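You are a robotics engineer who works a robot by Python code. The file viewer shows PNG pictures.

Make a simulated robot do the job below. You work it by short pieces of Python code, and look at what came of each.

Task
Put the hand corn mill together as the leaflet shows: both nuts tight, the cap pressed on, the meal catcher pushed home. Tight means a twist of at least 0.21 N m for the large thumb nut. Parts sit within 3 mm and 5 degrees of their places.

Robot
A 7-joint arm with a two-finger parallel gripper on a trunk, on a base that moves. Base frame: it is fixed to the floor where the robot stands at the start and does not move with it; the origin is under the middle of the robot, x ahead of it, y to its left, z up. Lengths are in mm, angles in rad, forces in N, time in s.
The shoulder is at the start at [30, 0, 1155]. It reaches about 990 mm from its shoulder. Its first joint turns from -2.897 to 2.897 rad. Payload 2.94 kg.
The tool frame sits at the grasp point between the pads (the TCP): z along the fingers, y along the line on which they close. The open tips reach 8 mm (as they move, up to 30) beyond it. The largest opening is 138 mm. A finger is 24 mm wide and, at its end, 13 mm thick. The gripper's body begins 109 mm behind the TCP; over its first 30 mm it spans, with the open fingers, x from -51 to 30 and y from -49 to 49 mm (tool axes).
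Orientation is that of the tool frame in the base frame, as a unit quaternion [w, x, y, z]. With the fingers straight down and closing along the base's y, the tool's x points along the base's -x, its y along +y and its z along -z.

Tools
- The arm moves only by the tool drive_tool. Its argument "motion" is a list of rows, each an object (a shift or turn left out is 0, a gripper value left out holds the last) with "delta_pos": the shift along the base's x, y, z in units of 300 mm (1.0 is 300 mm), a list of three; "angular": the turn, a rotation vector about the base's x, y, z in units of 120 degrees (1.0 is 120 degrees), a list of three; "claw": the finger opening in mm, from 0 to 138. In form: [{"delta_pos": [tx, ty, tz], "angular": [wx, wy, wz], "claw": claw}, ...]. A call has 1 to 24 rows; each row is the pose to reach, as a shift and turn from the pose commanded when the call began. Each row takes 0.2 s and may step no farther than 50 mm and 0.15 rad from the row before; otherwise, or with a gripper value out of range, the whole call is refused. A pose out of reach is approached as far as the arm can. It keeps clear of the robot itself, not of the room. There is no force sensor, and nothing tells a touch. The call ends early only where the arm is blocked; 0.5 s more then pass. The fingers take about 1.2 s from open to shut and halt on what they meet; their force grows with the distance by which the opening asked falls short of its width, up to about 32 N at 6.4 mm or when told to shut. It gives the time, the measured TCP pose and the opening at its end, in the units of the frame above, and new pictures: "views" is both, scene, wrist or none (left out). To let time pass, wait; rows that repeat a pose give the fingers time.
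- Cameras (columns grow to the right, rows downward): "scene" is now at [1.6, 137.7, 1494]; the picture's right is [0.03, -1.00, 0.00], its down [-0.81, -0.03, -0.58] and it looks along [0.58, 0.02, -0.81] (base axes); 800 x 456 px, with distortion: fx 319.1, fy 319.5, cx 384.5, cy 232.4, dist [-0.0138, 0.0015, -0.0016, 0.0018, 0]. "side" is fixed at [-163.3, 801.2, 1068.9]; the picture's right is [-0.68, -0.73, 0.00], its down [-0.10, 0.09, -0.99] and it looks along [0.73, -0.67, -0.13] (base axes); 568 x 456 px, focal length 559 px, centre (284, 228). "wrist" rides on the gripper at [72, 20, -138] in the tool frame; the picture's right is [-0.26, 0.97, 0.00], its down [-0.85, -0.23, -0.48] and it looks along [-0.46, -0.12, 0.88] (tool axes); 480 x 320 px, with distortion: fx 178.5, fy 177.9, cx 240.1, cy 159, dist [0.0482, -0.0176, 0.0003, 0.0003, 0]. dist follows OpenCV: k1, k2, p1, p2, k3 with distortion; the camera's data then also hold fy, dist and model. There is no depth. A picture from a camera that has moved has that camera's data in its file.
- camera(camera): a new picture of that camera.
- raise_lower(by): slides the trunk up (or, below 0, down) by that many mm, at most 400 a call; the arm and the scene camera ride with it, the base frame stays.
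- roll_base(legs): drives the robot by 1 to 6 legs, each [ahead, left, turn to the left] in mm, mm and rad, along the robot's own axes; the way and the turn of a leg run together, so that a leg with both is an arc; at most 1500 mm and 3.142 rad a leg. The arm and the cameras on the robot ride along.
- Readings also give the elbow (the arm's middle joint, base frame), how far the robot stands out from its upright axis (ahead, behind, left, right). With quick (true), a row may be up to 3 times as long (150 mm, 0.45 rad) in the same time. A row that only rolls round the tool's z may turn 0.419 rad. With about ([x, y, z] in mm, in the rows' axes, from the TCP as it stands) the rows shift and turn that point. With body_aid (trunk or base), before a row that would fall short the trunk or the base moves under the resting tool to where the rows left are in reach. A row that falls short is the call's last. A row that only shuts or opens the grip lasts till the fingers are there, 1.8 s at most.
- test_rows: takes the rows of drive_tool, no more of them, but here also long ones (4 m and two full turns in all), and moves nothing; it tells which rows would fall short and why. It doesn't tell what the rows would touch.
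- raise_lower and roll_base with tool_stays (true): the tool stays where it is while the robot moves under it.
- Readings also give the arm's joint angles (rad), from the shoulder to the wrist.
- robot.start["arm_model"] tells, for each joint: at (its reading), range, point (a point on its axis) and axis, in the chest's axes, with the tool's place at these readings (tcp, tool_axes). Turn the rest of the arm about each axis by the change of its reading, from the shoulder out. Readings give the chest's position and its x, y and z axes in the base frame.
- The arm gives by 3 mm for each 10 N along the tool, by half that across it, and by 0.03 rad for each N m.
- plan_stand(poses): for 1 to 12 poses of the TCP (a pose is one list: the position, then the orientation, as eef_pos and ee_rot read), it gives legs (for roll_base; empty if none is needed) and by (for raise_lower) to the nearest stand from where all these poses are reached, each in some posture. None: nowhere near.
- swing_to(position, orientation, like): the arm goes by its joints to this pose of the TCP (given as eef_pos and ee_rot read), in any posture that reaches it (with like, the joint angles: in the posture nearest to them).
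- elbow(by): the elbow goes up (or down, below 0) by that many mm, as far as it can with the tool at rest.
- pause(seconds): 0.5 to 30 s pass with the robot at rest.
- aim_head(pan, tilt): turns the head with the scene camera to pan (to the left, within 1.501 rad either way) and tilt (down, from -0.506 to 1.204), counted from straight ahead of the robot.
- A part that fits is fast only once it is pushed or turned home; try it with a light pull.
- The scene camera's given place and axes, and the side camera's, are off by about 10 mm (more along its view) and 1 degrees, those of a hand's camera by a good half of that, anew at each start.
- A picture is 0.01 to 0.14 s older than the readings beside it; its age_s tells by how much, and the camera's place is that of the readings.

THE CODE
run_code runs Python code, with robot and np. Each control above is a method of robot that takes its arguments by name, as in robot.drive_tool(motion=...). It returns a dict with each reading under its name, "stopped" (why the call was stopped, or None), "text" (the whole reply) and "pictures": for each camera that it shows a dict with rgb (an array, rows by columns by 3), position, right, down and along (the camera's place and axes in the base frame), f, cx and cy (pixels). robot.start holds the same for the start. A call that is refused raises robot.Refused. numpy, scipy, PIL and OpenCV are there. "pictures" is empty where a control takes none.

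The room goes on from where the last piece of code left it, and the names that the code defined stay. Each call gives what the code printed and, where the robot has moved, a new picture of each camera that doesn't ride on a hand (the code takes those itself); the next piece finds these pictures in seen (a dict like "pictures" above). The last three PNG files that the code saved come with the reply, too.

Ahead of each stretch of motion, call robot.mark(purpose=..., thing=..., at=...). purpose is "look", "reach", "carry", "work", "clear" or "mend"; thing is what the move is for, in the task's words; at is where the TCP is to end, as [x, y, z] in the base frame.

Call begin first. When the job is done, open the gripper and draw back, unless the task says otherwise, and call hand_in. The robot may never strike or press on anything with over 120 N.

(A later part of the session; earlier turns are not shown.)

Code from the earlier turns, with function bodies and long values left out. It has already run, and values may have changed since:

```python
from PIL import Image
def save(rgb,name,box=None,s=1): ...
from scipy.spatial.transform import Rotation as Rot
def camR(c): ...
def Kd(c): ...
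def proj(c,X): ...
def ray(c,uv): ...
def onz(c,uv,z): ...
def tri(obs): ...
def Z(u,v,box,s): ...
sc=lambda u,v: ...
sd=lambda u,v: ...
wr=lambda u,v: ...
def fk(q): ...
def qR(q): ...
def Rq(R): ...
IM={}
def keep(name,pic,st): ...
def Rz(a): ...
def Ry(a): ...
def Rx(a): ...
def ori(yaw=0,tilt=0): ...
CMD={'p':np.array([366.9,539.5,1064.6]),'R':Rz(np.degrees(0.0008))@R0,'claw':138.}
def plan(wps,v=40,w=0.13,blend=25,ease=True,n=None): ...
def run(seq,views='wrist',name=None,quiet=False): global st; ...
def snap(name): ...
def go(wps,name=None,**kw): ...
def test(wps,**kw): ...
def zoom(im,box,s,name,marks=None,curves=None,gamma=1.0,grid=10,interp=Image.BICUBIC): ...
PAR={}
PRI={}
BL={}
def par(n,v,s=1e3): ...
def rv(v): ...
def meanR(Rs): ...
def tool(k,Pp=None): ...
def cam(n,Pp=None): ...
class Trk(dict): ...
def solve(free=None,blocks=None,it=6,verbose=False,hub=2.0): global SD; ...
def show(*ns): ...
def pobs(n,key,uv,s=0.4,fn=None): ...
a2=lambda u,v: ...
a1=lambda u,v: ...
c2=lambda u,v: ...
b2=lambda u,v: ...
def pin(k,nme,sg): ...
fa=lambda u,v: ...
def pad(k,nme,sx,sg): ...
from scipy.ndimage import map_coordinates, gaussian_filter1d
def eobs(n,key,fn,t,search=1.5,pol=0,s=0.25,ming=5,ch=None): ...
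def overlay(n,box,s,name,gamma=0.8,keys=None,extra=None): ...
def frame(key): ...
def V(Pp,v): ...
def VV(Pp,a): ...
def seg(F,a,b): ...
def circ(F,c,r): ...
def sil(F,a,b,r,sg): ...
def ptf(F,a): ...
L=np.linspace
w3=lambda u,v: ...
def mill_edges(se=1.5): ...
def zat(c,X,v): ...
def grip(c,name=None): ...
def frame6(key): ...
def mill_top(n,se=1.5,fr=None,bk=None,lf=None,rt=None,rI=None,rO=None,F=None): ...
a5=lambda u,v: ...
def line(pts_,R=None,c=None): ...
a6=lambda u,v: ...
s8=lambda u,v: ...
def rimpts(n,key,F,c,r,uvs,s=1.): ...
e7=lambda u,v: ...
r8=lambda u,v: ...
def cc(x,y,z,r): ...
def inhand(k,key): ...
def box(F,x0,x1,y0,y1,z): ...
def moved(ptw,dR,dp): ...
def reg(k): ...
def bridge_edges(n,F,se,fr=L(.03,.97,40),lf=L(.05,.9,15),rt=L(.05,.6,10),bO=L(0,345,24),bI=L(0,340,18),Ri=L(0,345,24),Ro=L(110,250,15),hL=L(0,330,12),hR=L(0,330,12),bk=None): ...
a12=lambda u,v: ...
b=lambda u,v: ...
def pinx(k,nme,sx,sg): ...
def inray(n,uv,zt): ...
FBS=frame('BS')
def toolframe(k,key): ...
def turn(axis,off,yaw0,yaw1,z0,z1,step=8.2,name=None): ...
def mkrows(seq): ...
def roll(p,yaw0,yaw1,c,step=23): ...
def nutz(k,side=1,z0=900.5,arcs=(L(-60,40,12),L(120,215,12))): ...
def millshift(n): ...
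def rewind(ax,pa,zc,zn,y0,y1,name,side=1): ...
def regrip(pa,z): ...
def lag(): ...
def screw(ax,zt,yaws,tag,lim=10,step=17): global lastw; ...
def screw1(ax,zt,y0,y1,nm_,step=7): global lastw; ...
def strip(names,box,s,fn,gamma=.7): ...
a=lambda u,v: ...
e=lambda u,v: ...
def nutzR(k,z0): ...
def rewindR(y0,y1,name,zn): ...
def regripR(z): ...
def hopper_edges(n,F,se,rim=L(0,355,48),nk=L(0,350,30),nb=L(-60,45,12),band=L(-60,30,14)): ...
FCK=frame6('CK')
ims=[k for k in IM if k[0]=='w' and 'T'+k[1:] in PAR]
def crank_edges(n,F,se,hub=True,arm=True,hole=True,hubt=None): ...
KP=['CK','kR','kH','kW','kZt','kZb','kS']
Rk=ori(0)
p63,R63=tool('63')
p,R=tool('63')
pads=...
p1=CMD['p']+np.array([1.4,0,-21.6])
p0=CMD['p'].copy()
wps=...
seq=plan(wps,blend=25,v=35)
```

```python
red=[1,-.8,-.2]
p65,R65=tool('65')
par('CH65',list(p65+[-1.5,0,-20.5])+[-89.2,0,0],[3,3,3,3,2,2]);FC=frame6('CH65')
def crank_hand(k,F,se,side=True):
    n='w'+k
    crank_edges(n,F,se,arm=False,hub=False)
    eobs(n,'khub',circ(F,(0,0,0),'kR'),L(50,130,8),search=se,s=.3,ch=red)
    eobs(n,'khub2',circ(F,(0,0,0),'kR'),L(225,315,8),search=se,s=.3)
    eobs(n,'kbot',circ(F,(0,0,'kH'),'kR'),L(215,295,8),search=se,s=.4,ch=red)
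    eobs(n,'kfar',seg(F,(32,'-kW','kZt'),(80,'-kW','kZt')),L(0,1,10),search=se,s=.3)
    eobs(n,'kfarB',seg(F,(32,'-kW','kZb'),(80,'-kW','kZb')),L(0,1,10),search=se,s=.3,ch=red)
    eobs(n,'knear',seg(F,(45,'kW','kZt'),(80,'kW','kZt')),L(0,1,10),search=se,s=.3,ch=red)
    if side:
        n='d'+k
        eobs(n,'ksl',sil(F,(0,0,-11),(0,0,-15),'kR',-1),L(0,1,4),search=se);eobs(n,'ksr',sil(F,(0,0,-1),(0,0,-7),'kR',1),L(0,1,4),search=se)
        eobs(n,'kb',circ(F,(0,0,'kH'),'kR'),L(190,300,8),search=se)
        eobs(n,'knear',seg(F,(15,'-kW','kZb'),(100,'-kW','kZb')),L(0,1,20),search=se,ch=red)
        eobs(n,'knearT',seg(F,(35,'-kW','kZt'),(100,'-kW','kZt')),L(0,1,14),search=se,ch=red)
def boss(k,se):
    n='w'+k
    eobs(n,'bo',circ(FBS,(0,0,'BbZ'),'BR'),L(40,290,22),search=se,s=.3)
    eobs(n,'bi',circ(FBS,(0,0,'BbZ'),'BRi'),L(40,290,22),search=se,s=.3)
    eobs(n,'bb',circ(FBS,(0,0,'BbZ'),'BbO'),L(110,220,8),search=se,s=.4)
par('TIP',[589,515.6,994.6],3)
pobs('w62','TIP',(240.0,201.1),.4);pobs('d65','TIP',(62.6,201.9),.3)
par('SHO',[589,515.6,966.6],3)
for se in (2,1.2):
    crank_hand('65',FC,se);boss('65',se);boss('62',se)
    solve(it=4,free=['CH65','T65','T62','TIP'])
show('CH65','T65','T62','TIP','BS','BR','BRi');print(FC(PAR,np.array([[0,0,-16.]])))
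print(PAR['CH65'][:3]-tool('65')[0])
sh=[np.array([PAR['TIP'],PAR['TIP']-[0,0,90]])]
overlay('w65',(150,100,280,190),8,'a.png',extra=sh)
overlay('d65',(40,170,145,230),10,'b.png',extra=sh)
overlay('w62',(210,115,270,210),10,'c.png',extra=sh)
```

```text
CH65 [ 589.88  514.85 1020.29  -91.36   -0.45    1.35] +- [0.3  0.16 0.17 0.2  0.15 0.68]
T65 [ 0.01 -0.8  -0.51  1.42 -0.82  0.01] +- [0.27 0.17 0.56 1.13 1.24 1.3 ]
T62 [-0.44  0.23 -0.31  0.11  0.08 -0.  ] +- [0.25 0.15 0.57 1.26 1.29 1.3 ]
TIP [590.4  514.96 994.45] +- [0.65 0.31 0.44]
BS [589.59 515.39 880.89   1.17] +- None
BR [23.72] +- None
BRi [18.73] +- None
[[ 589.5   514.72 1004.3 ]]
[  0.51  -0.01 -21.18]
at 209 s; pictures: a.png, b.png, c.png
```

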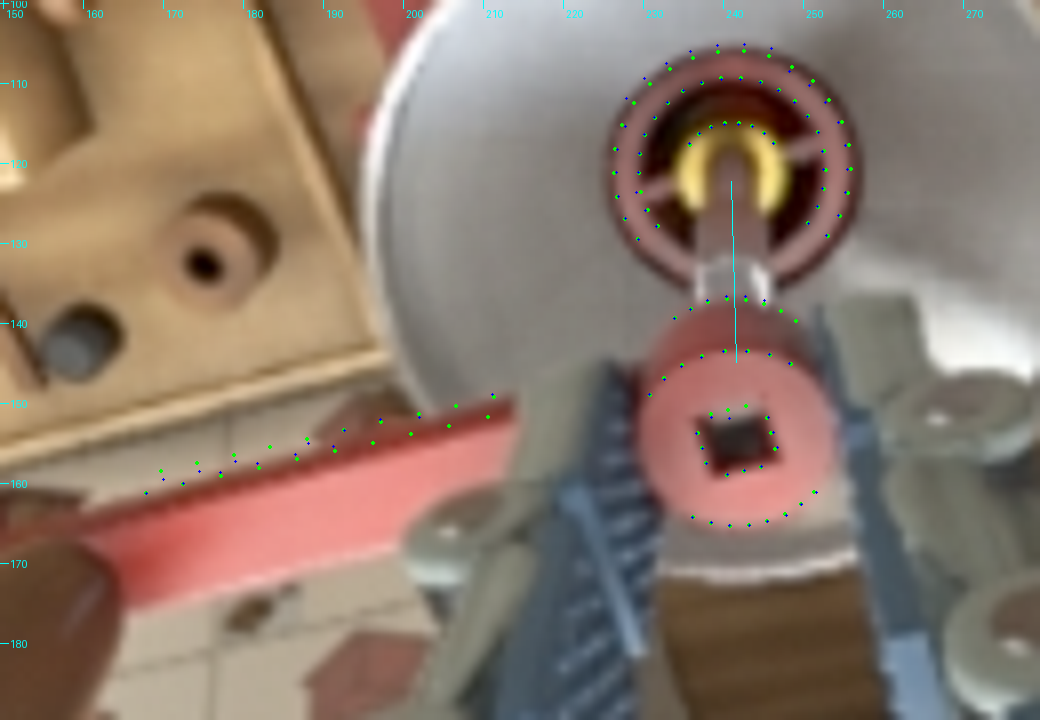

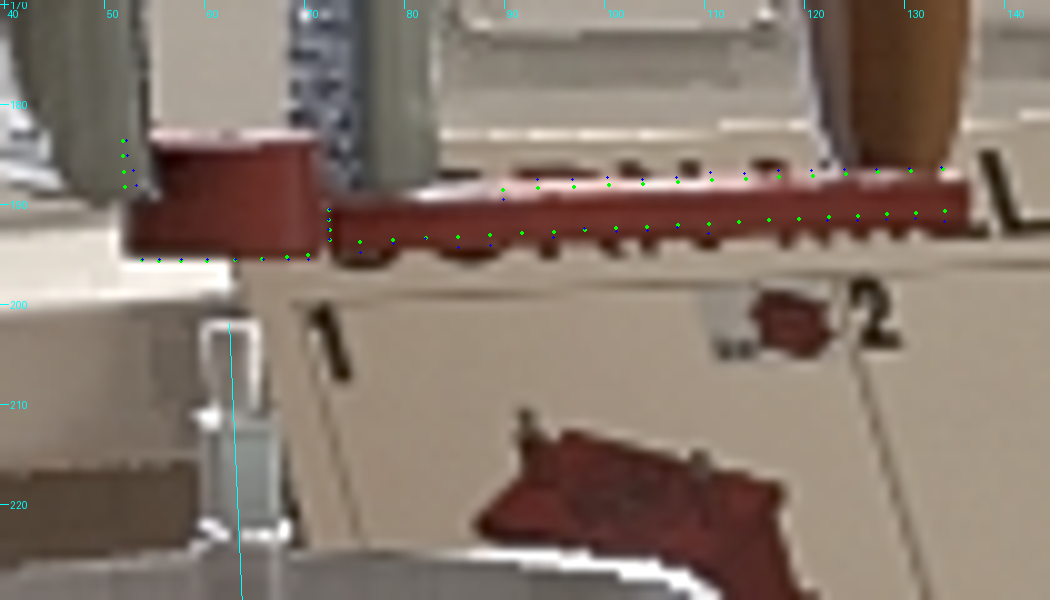

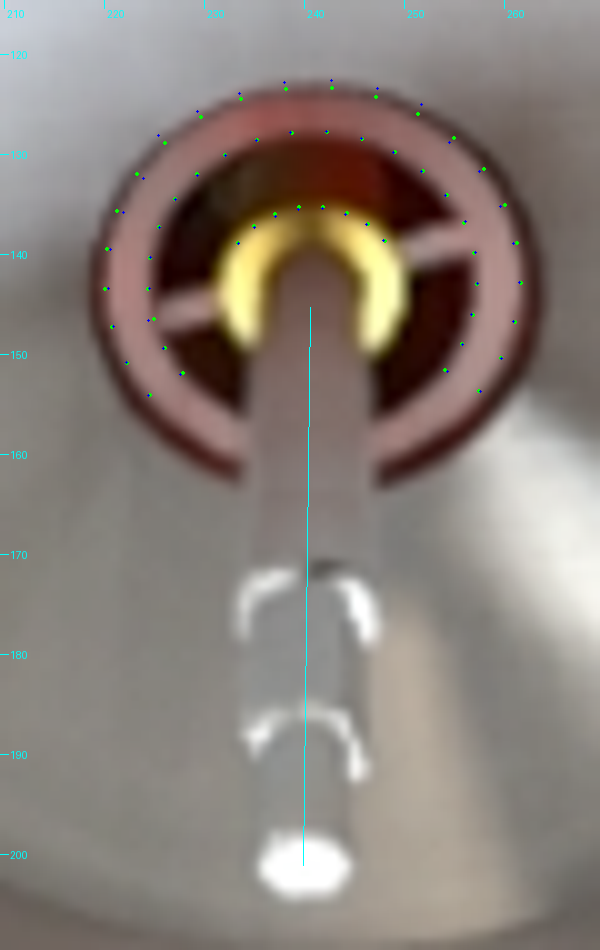

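```python
def crank_hand(k,F,se,side=True):
    n='w'+k
    crank_edges(n,F,min(se,1.0),arm=False,hub=False)
    eobs(n,'khub',circ(F,(0,0,0),'kR'),L(50,130,8),search=se,s=.3,ch=red)
    eobs(n,'khub2',circ(F,(0,0,0),'kR'),L(225,315,8),search=se,s=.3)
    eobs(n,'kbot',circ(F,(0,0,'kH'),'kR'),L(215,295,8),search=se,s=.4,ch=red)
    eobs(n,'kfar',seg(F,(32,'-kW','kZt'),(80,'-kW','kZt')),L(0,1,10),search=se,s=.3,ch=[1,1,1.],pol=POL)
    BL.pop((n,'kfarB'),None)
    eobs(n,'knear',seg(F,(45,'kW','kZt'),(80,'kW','kZt')),L(0,1,10),search=se,s=.3,ch=red)
    if side:
        n='d'+k
        eobs(n,'ksl',sil(F,(0,0,-11),(0,0,-15),'kR',1),L(0,1,4),search=se);eobs(n,'ksr',sil(F,(0,0,-1),(0,0,-7),'kR',-1),L(0,1,4),search=se)
        eobs(n,'kb',circ(F,(0,0,'kH'),'kR'),L(190,300,8),search=se)
        eobs(n,'knear',seg(F,(15,'-kW','kZb'),(100,'-kW','kZb')),L(0,1,20),search=se,ch=red)
        eobs(n,'knearT',seg(F,(35,'-kW','kZt'),(100,'-kW','kZt')),L(0,1,14),search=se,ch=[1,1,1.])
POL=0
par('CH64',[427.4,346.8,763.1,-89.45,0,0],[2,2,.3,2,.3,.3]);F64=frame6('CH64')
for se in (2,1.2):
    crank_hand('64',F64,se,side=False);solve(it=3,free=['CH64','T64','kW'])
p64,R64=tool('64');show('CH64','T64','kW');print(PAR['CH64'][:3]-p64)
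p65,R65=tool('65')
par('CH65',list(p65+R65@R64.T@(PAR['CH64'][:3]-p64))+[PAR['CH64'][3]+.3,0.3,0.3],[3,3,3,3,2,2])
for se in (1.5,1.0):
    crank_hand('65',FC,se);solve(it=4,free=['CH65','T65'])
show('CH65','T65');print(FC(PAR,np.array([[0,0,-16.]])),PAR['CH65'][:3]-tool('65')[0])
overlay('w65',(150,120,280,190),8,'a.png',extra=sh)
overlay('d65',(40,170,145,230),10,'b.png',extra=sh)
overlay('w64',(150,120,280,190),8,'c.png')
```

```text
CH64 [428.86 346.54 763.1  -91.81   0.     0.06] +- [0.72 0.67 0.29 0.24 0.3  0.29]
T64 [-0.18  0.03 -0.01 -0.   -0.06  0.06] +- [0.66 0.66 0.63 1.3  1.3  1.3 ]
kW [6.48] +- [0.05]
[  0.16  -0.02 -20.83]
CH65 [ 590.36  515.62 1020.03  -91.34    0.34    2.1 ] +- [0.3  0.15 0.17 0.21 0.14 0.72]
T65 [ 0.32 -0.12 -0.54 -0.6   0.01  0.01] +- [0.27 0.17 0.57 1.13 1.24 1.3 ]
[[ 589.78  515.72 1004.04]] [  0.68   0.08 -21.41]
at 209 s; pictures: a.png, b.png, c.png
```

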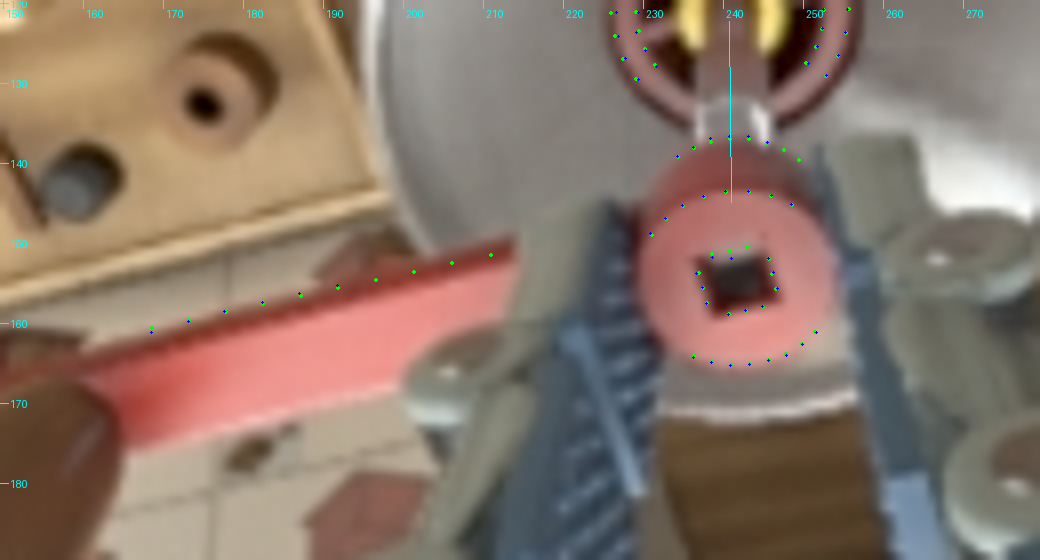

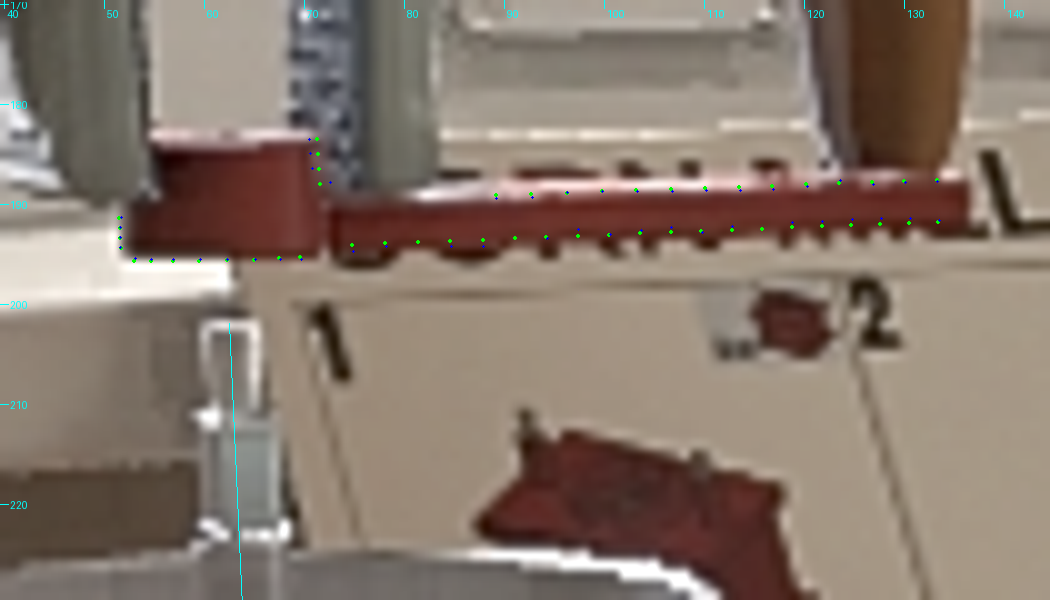

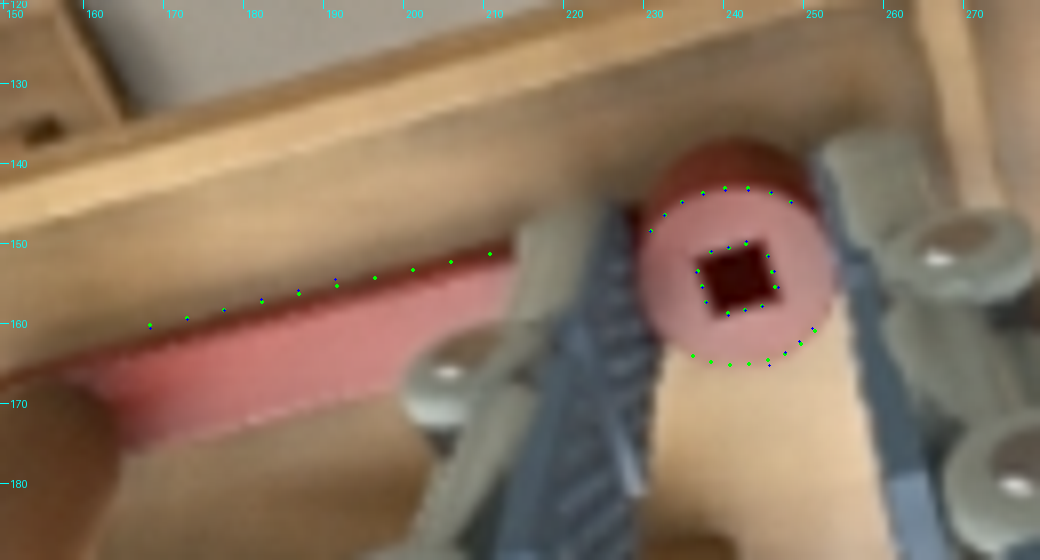

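```python
def edge_v(n,us,v0,v1,ch,sgn,w=2.0):
    img=(np.asarray(IM[n]['rgb'])/255.)**1.5*255;g=img@np.array(ch,float);out=[]
    for u,vc in zip(us,np.linspace(v0,v1,len(us))):
        vs=np.arange(vc-w-2,vc+w+2,.125);pr=map_coordinates(g,[vs,np.full(len(vs),u)],order=1)
        G=gaussian_filter1d(pr,4,order=1)*sgn;m=np.abs(vs-vc)<=w;j=np.where(m)[0][np.argmax(G[m])];out.append((u,vs[j]))
    return np.array(out)
for k,zt in(('65',PAR['CH65'][2]),('64',763.1)):
    n='w'+k;c=cam(n)
    for nm,e,dz in(('top near',edge_v(n,np.arange(170,211,2),164,153,[1,1,1],1,1.5),-9.3),('far',edge_v(n,np.arange(168,197,2),175,168.7,[1,-1,0],-1,1.5),-9.3),('bottom near',edge_v(n,np.arange(170,211,2),160.7,150.2,[1,-1,0],1,1.5),-15.5)):
        X=np.array([onz(c,uv,zt+dz) for uv in e]);a=np.polyfit(X[:,1]-PAR['CH'+k][1],X[:,0]-PAR['CH'+k][0],1)
        print(k,nm,'yaw',-np.degrees(a[0]).round(2),'x at 0,-40,-80',np.polyval(a,[0,-40,-80]).round(2))
```

```text
65 top near yaw 1.38 x at 0,-40,-80 [-6.35 -5.39 -4.42]
65 far yaw 1.99 x at 0,-40,-80 [6.75 8.13 9.52]
65 bottom near yaw 1.34 x at 0,-40,-80 [-5.72 -4.78 -3.85]
64 top near yaw 0.3 x at 0,-40,-80 [-5.44 -5.23 -5.02]
64 far yaw 2.03 x at 0,-40,-80 [6.68 8.1  9.51]
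64 bottom near yaw 1.16 x at 0,-40,-80 [-5.32 -4.51 -3.7 ]
at 209 s; pictures: none, as the robot has not moved
```

```python
PAR['CH65'][3:]=[-88.4,.3,.3];PRI['CH65']=(PAR['CH65'].copy(),np.array([3,3,3,3,1,1.]))
PAR['CH64'][3:]=[-88.6,0,0];PRI['CH64']=(PAR['CH64'].copy(),np.array([2,2,.3,2,.3,.3]))
par('kW2',[6.8],1)
def crank_hand(k,F,se,side=True):
    n='w'+k
    crank_edges(n,F,min(se,1.0),arm=False,hub=False)
    if k!='64': BL.pop((n,'kh1'),None)
    eobs(n,'khub',circ(F,(0,0,0),'kR'),L(50,130,8),search=se,s=.3,ch=red)
    eobs(n,'khub2',circ(F,(0,0,0),'kR'),L(225,315,8),search=se,s=.3)
    eobs(n,'kbot',circ(F,(0,0,'kH'),'kR'),L(215,295,8),search=se,s=.4,ch=red)
    eobs(n,'kfar',seg(F,(32,'-kW2','kZt'),(80,'-kW2','kZt')),L(0,1,10),search=se,s=.3,ch=[1,1,1.])
    eobs(n,'knear',seg(F,(50,'kW2','kZt'),(80,'kW2','kZt')),L(0,1,10),search=se,s=.3,ch=red)
    if side:
        n='d'+k
        eobs(n,'ksl',sil(F,(0,0,-11),(0,0,-15),'kR',1),L(0,1,4),search=se);eobs(n,'ksr',sil(F,(0,0,-1),(0,0,-5),'kR',-1),L(0,1,4),search=se,ch=red)
        eobs(n,'kb',circ(F,(0,0,'kH'),'kR'),L(190,300,8),search=se)
        eobs(n,'knear',seg(F,(15,'-kW2','kZb'),(100,'-kW2','kZb')),L(0,1,20),search=se,ch=red)
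        eobs(n,'knearT',seg(F,(35,'-kW2','kZt'),(100,'-kW2','kZt')),L(0,1,14),search=se,ch=[1,1,1.])
for se in (1.3,1.0):
    crank_hand('65',FC,se);crank_hand('64',F64,se,side=False);solve(it=4,free=['CH65','T65','CH64','T64','kW2','kR'])
show('CH65','T65','CH64','kW2','kR','TIP');print(FC(PAR,np.array([[0,0,-16.]])),PAR['CH65'][:3]-tool('65')[0],PAR['CH64'][:3]-tool('64')[0])
overlay('w65',(150,120,280,190),8,'a.png',extra=sh)
ax=[FC(PAR,np.array([[0,0,0],[0,0,-60.]]))]
overlay('d65',(45,175,85,230),18,'b.png',extra=ax)
overlay('w65',(225,110,260,170),16,'c.png',extra=[FC(PAR,np.array([[0,0,0],[0,0,-110.]]))])
```

```text
CH65 [ 590.13  515.35 1020.17  -87.64    0.54    1.05] +- [0.3  0.15 0.16 0.19 0.15 0.61]
T65 [ 0.18 -0.36 -0.41  0.15 -0.33  0.  ] +- [0.27 0.16 0.57 1.11 1.24 1.3 ]
CH64 [429.16 346.5  763.08 -88.27  -0.04  -0.01] +- [0.72 0.67 0.29 0.22 0.3  0.29]
kW2 [6.92] +- [0.09]
kR [12.61] +- [0.04]
TIP [590.4  514.96 994.45] +- None
[[ 589.84  515.5  1004.17]] [  0.59   0.04 -21.39] [  0.32  -0.05 -20.99]
at 209 s; pictures: a.png, b.png, c.png
```

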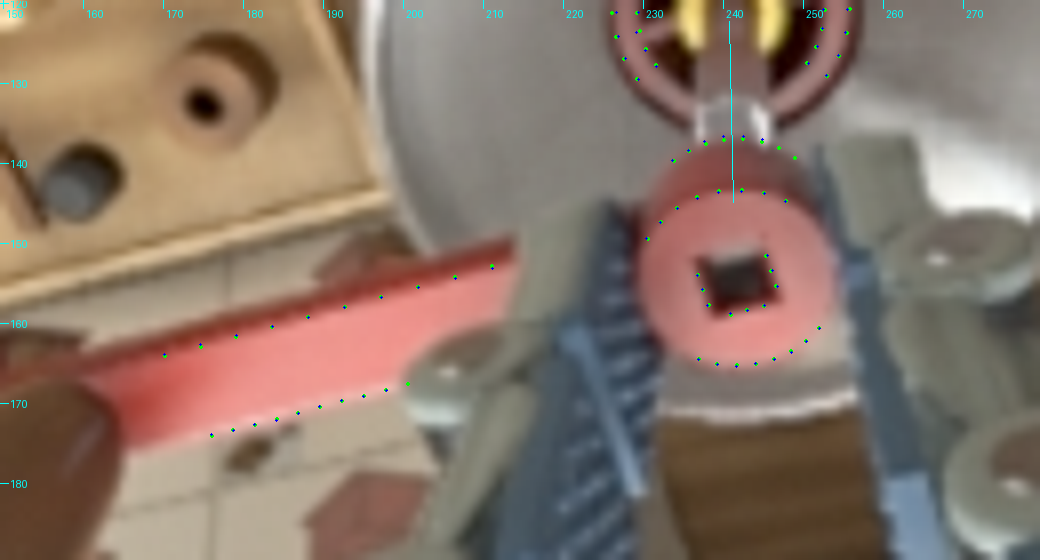

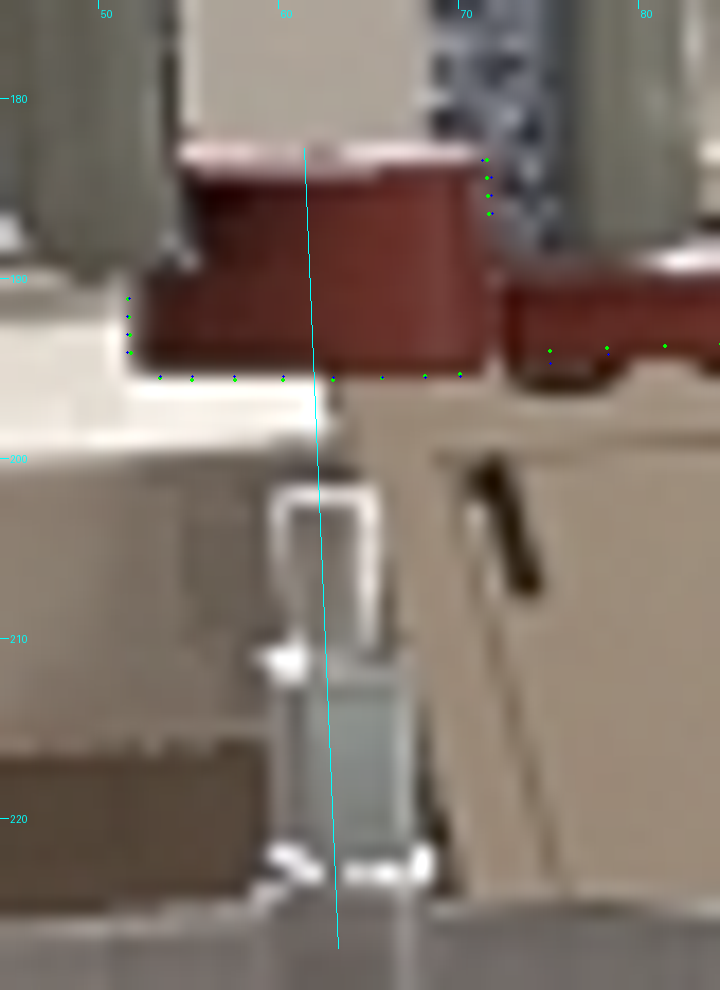

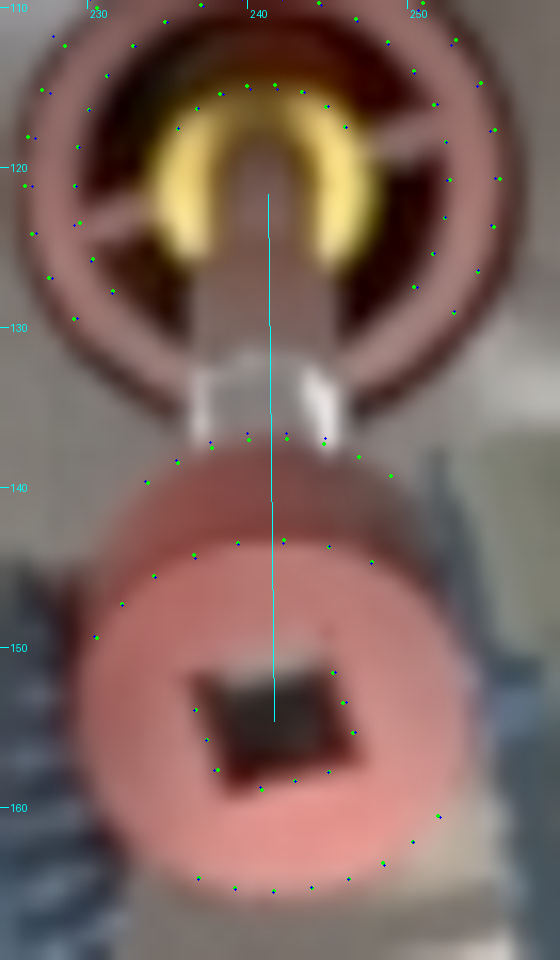

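```python
hb=FC(PAR,np.array([[0,0,-16.]]))[0]
dR=rv([-np.radians(.4)*1e3,-np.radians(.6)*1e3,-np.radians(1.0)*1e3])
pn,Rn=moved(hb,dR,np.array([589.9,515.1,996.8])-hb);print(pn)
run([((pn+CMD['p'])/2,Rn,0),(pn,Rn,0)],name='66');reg('66')
def refit(k,k0):
    p0,R0_=tool(k0);p1,R1=tool(k);m=PAR['CH'+k0];D=R1@R0_.T;r=np.degrees(Rot.from_matrix(D).as_rotvec())
    par('CH'+k,list(p1+D@(m[:3]-p0))+[m[3]+r[2],m[4]+r[0],m[5]+r[1]],[1.5,1.5,1.5,2,.7,.7]);F=frame6('CH'+k)
    for se in (1.5,1.0):
        crank_hand(k,F,se);boss(k,se);solve(it=4,free=['CH'+k,'T'+k])
    show('CH'+k,'T'+k);print('hub bottom',F(PAR,np.array([[0,0,-16.]])),'in hand',PAR['CH'+k][:3]-tool(k)[0])
    overlay('d'+k,(45,175,85,230),16,'b.png',extra=[F(PAR,np.array([[0,0,0],[0,0,-40.]]))])
    overlay('w'+k,(222,110,262,172),15,'c.png',extra=[F(PAR,np.array([[0,0,0],[0,0,-100.]]))])
refit('66','65')
```

```text
[ 588.98  515.68 1034.62]
t 209.3 cmd [ 588.98  515.68 1034.62] err [ 0.02 -0.18 -0.12] rot(mrad) [-0.95  0.43 -3.28] grip 26.1 q [-0.728, 0.702, -0.459, 1.33, 0.305, 1.173, 0.258] chestz 1154.7 stopped None
CH66 [ 589.6   515.33 1012.71  -88.49   -0.24    0.57] +- [0.29 0.14 0.16 0.19 0.15 0.51]
T66 [ 0.16  0.12 -0.45  1.36 -0.63  0.  ] +- [0.26 0.16 0.55 1.13 1.24 1.3 ]
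hub bottom [[589.44 515.27 996.71]] in hand [  0.75  -0.2  -21.11]
at 209 s; pictures: scene, side, b.png, c.png
```

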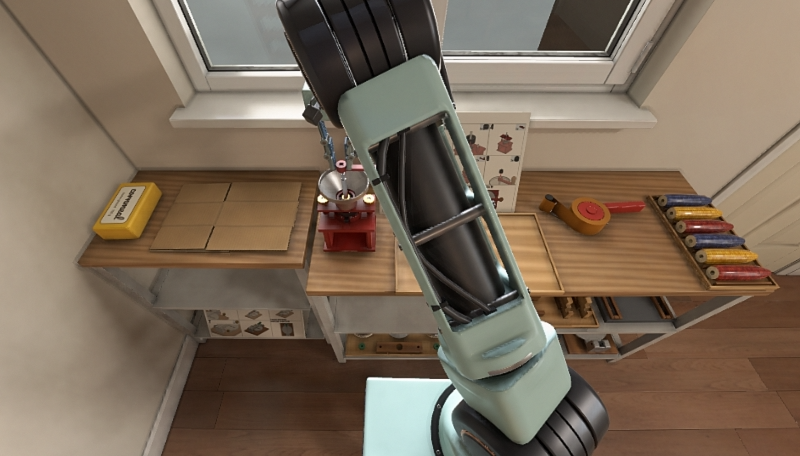

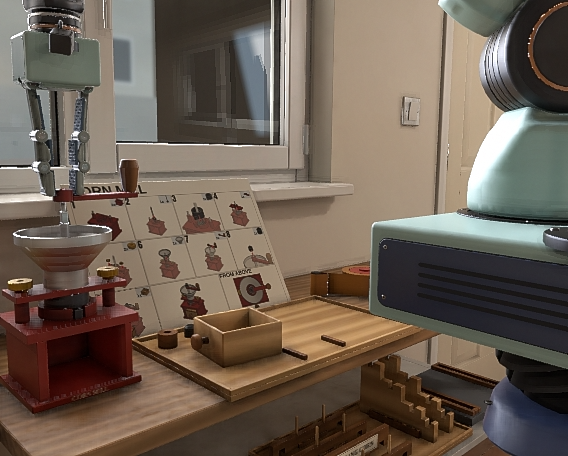

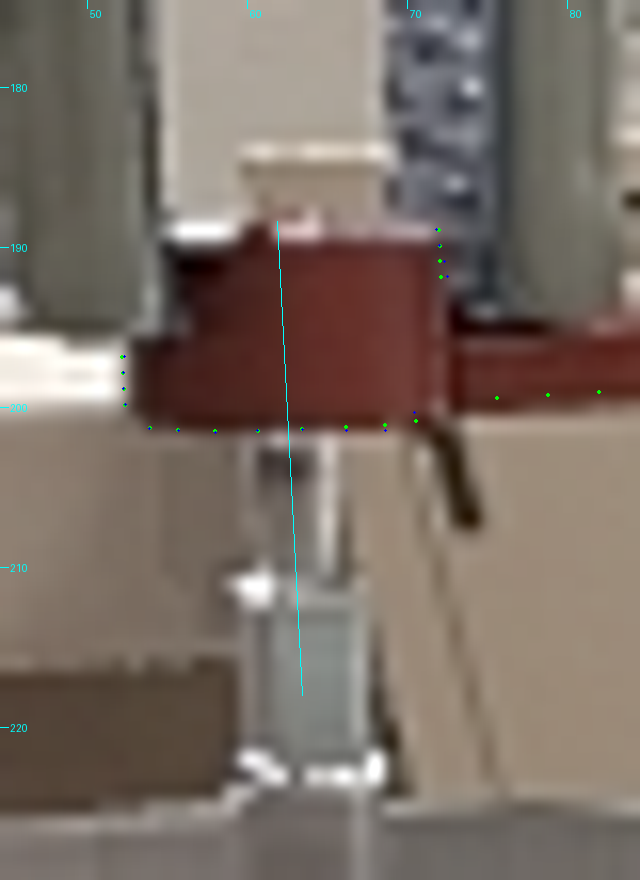

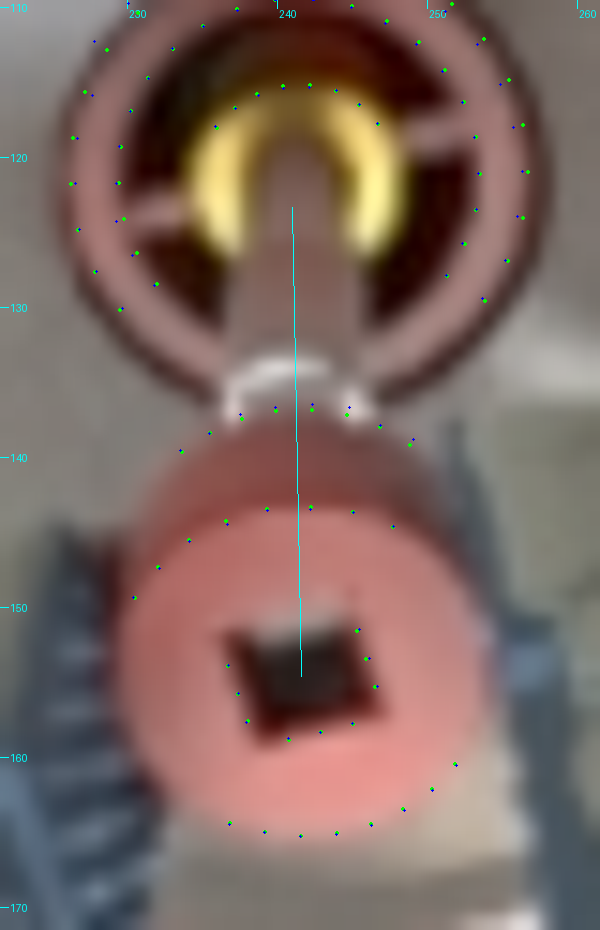

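```python
p0=CMD['p']+np.array([0.3,-0.1,0])
run(line([p0+[0,0,-2.5],p0+[0,0,-5],p0+[0,0,-7.5],p0+[0,0,-10]]),name='67');reg('67');refit('67','66')
```

```text
t 210.5 cmd [ 589.28  515.58 1024.62] err [ 1.32 -1.08 -0.42] rot(mrad) [-0.95  0.43 -3.28] grip 26.1 q [-0.724, 0.716, -0.454, 1.337, 0.307, 1.152, 0.255] chestz 1154.7 stopped None
CH67 [ 591.27  514.75 1001.97  -88.83   -0.81    0.39] +- [0.28 0.14 0.16 0.19 0.15 0.52]
T67 [ 0.43  0.04 -0.12  0.91 -0.56  0.01] +- [0.25 0.15 0.55 1.15 1.25 1.3 ]
hub bottom [[591.16 514.52 985.97]] in hand [  1.03  -0.29 -21.67]
at 211 s; pictures: scene, side, b.png, c.png
```

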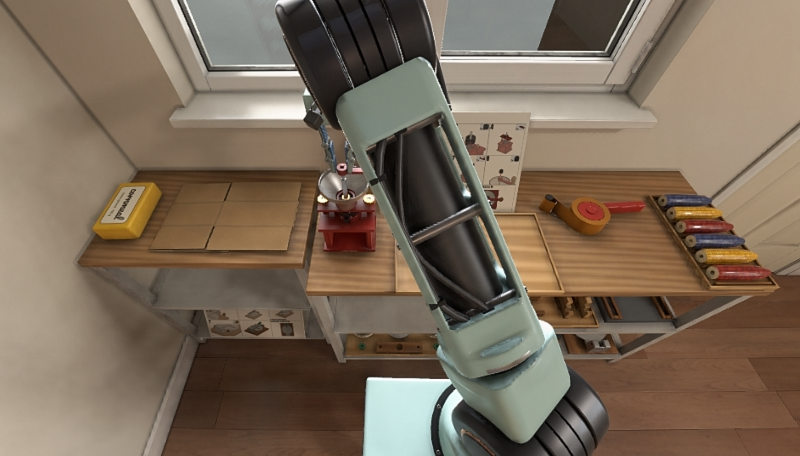

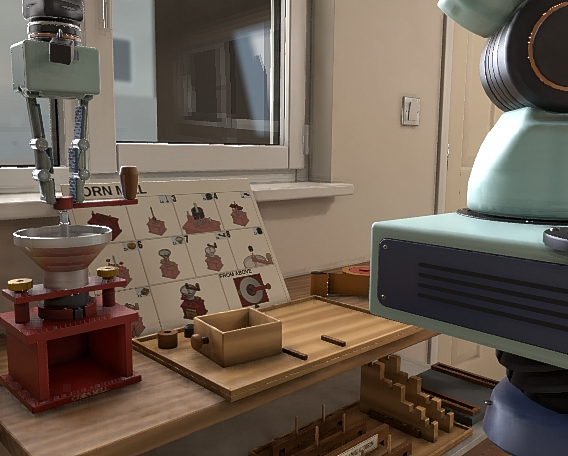

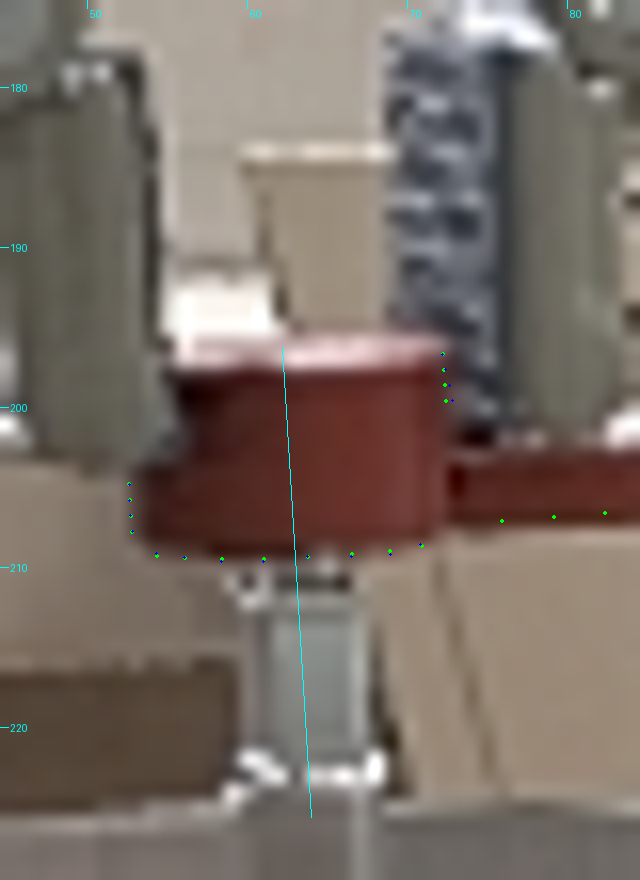

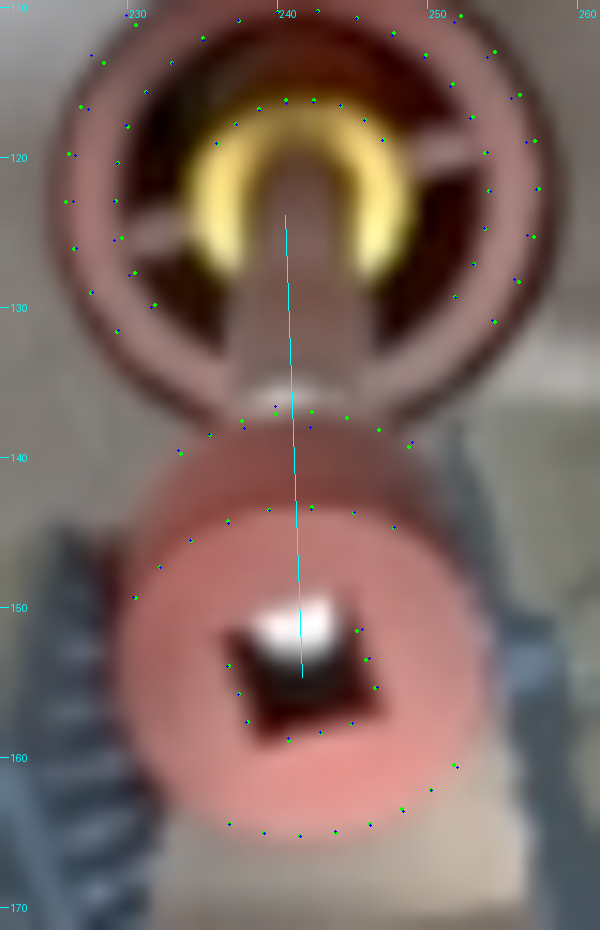

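```python
p0=CMD['p']+np.array([-1.0,0.6,0])
run(line([p0+[0,0,-2],p0+[0,0,-4.5],p0+[0,0,-7],p0+[0,0,-9.5]]),name='68');reg('68')
zoom('w68',(222,110,262,172),15,'c.png',gamma=.8)
zoom('d68',(45,175,85,230),16,'b.png',gamma=.8)
```

```text
t 211.7 cmd [ 588.28  516.18 1015.12] err [-0.08  1.62  0.18] rot(mrad) [-0.96 -1.57 -3.27] grip 26.1 q [-0.726, 0.721, -0.449, 1.358, 0.309, 1.126, 0.255] chestz 1154.7 stopped None
at 212 s; pictures: scene, side, c.png, b.png
```

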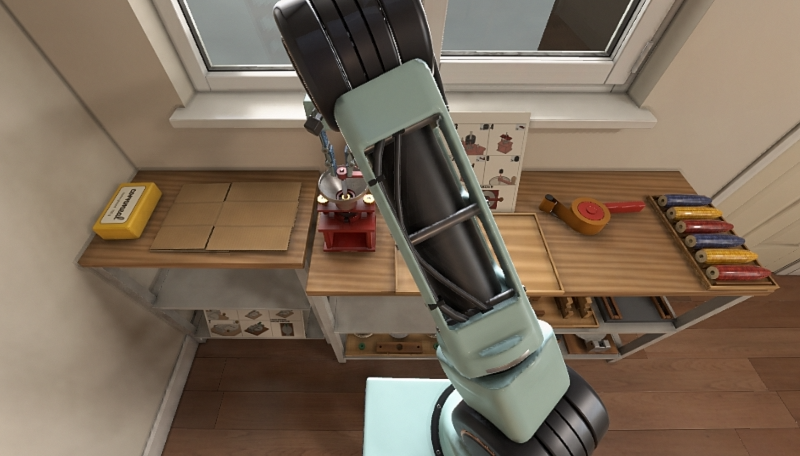

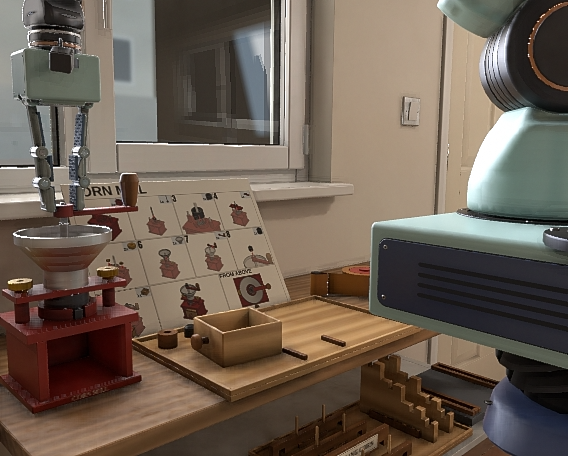

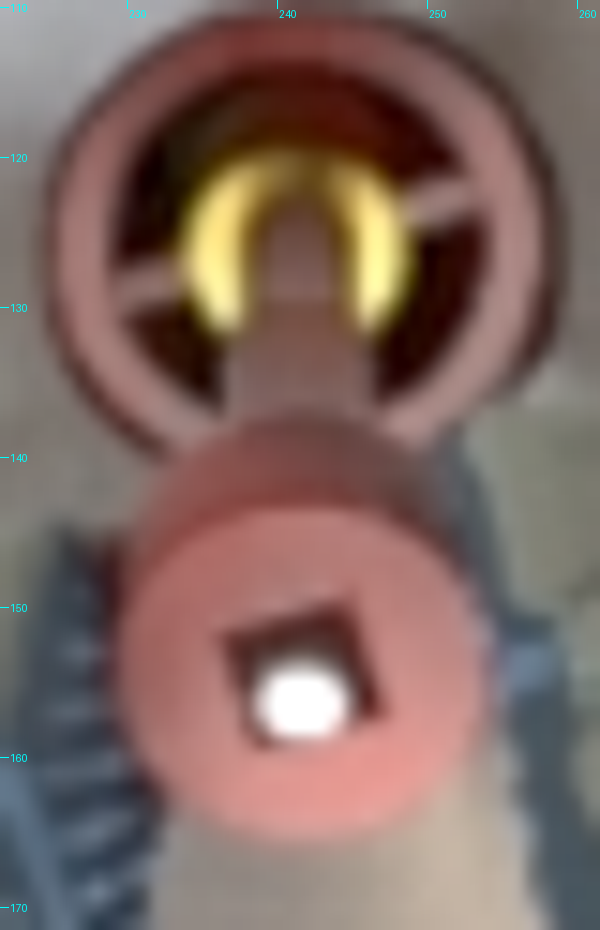

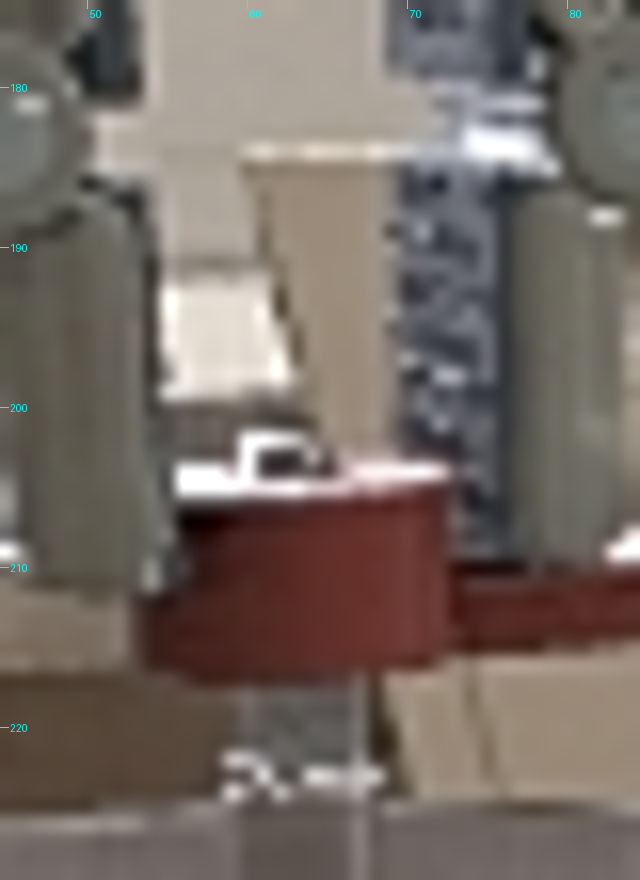

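```python
p0=CMD['p']+np.array([0,-0.2,0])
run(line([p0+[0,0,-4],p0+[0,0,-8],p0+[0,0,-11],p0+[0,0,-13]]),name='69');reg('69')
print(millshift('d69'))
zoom('w69',(222,110,262,180),13,'c.png',gamma=.8)
zoom('d69',(45,175,145,240),10,'b.png',gamma=.8)
```

```text
t 212.7 cmd [ 588.28  515.98 1002.12] err [-1.18  0.92  2.08] rot(mrad) [-0.96 -1.57 -3.27] grip 26.1 q [-0.723, 0.733, -0.443, 1.365, 0.314, 1.107, 0.251] chestz 1155.1 stopped None
[-0.05 -0.1   0.   -0.05]
at 213 s; pictures: scene, side, c.png, b.png
```

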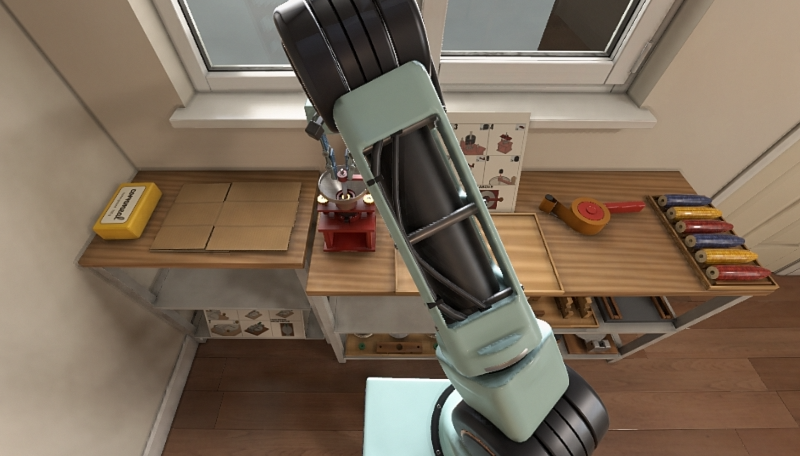

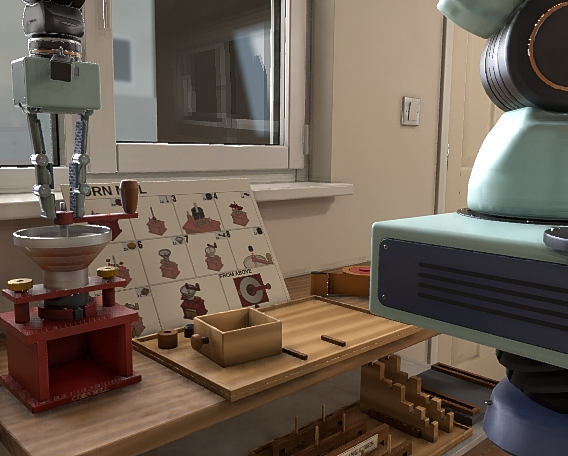

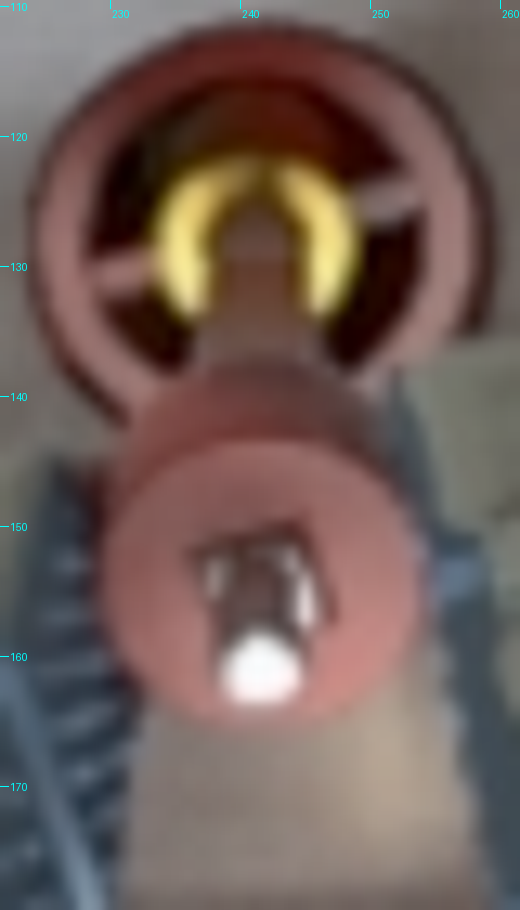

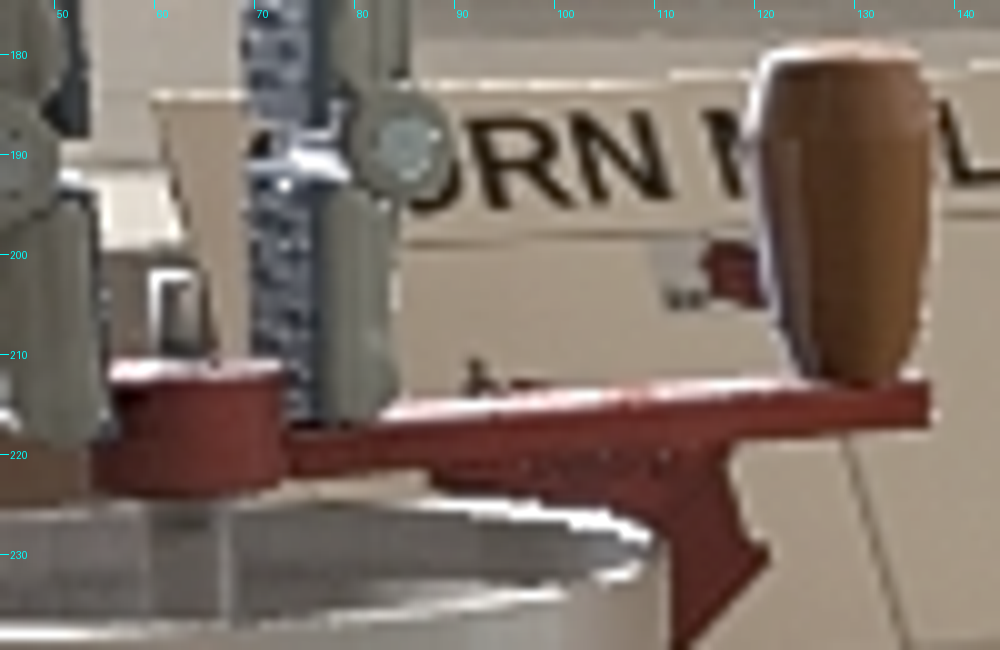

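```python
refit('69','67')
for k in ims+['w63','w64','w65','w66','w69']:
    c=cam(k);uv=proj(c,np.array([PAR['cap']]));d=(PAR['cap']-c['position'])
    if d@c['along']>0 and (5<uv[:,0]).all() and (uv[:,0]<475).all() and (5<uv[:,1]).all() and (uv[:,1]<270).all(): print(k,uv.round(0).tolist(),np.linalg.norm(d).round(0),c['position'].round(0))
tiles=[]
for k in ['w69','w17','w42','w43','w56','w57','d69','w12']:
    u,v=proj(cam(k),np.array([PAR['cap']]))[0].round().astype(int)
    tiles.append(zoom(k,(u-22,v-22,u+22,v+22),7,None,gamma=.7))
W=Image.new('RGB',(308*4,616))
for i,t_ in enumerate(tiles): W.paste(t_,(308*(i%4),308*(i//4)))
W.save('a.png')
```

```text
CH69 [589.64 515.53 981.85 -88.99  -0.88   0.43] +- [0.27 0.14 0.16 0.2  0.15 0.54]
T69 [ 0.81 -0.05 -0.09  0.14 -0.3  -0.02] +- [0.25 0.15 0.56 1.19 1.27 1.3 ]
hub bottom [[589.52 515.28 965.85]] in hand [  1.07  -0.86 -21.31]
w0 [[271.0, 194.0]] 577.0 [ 258.  292. 1204.]
w1 [[187.0, 204.0]] 618.0 [ 289.  558. 1204.]
w2 [[173.0, 175.0]] 445.0 [ 451.  501. 1114.]
w3 [[215.0, 134.0]] 329.0 [ 536.  366. 1070.]
w4 [[214.0, 134.0]] 326.0 [ 537.  366. 1068.]
w5 [[159.0, 142.0]] 497.0 [ 511.  532. 1182.]
w6 [[152.0, 146.0]] 473.0 [ 512.  534. 1152.]
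w7 [[149.0, 149.0]] 460.0 [ 512.  535. 1136.]
w11 [[210.0, 150.0]] 531.0 [ 522.  612. 1173.]
w12 [[209.0, 200.0]] 419.0 [ 526.  616. 1007.]
w13 [[436.0, 205.0]] 423.0 [363.  49. 984.]
w14 [[471.0, 235.0]] 396.0 [364.  49. 928.]
w15 [[159.0, 141.0]] 500.0 [ 511.  534. 1185.]
w16 [[154.0, 147.0]] 477.0 [ 510.  534. 1156.]
w17 [[137.0, 162.0]] 415.0 [ 510.  534. 1079.]
w18 [[130.0, 168.0]] 396.0 [ 511.  533. 1054.]
w19 [[130.0, 237.0]] 332.0 [418. 112. 944.]
w20 [[121.0, 251.0]] 317.0 [419. 115. 920.]
w21 [[432.0, 33.0]] 409.0 [ 665.  555. 1075.]
w22 [[441.0, 31.0]] 399.0 [ 666.  555. 1062.]
w23 [[442.0, 30.0]] 397.0 [ 665.  555. 1059.]
w24 [[68.0, 127.0]] 421.0 [ 510.  567. 1058.]
w25 [[419.0, 123.0]] 420.0 [ 666.  590. 1058.]
w26 [[428.0, 55.0]] 414.0 [ 669.  563. 1075.]
w27 [[440.0, 53.0]] 401.0 [ 669.  562. 1057.]
w30 [[429.0, 54.0]] 414.0 [ 668.  564. 1074.]
w33 [[428.0, 53.0]] 415.0 [ 669.  563. 1076.]
w35 [[429.0, 53.0]] 414.0 [ 669.  563. 1074.]
w41 [[339.0, 57.0]] 342.0 [ 669.  431. 1075.]
w42 [[345.0, 56.0]] 329.0 [ 668.  433. 1059.]
w43 [[350.0, 92.0]] 339.0 [ 671.  456. 1058.]
w44 [[342.0, 100.0]] 358.0 [ 672.  465. 1075.]
w46 [[343.0, 98.0]] 356.0 [ 671.  464. 1074.]
w48 [[343.0, 99.0]] 357.0 [ 670.  463. 1075.]
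w50 [[144.0, 56.0]] 341.0 [ 534.  397. 1074.]
w56 [[421.0, 156.0]] 348.0 [460.  85. 986.]
w57 [[449.0, 167.0]] 334.0 [458.  78. 955.]
w58 [[165.0, 137.0]] 528.0 [ 513.  535. 1218.]
w59 [[148.0, 152.0]] 443.0 [ 509.  535. 1113.]
w60 [[143.0, 156.0]] 432.0 [ 508.  538. 1096.]
w61 [[141.0, 158.0]] 424.0 [ 509.  537. 1088.]
w63 [[241.0, 264.0]] 345.0 [347. 366. 945.]
w65 [[158.0, 144.0]] 497.0 [ 511.  534. 1182.]
w66 [[159.0, 144.0]] 492.0 [ 509.  537. 1173.]
w69 [[153.0, 149.0]] 467.0 [ 509.  538. 1142.]
at 213 s; pictures: b.png, c.png, a.png
```

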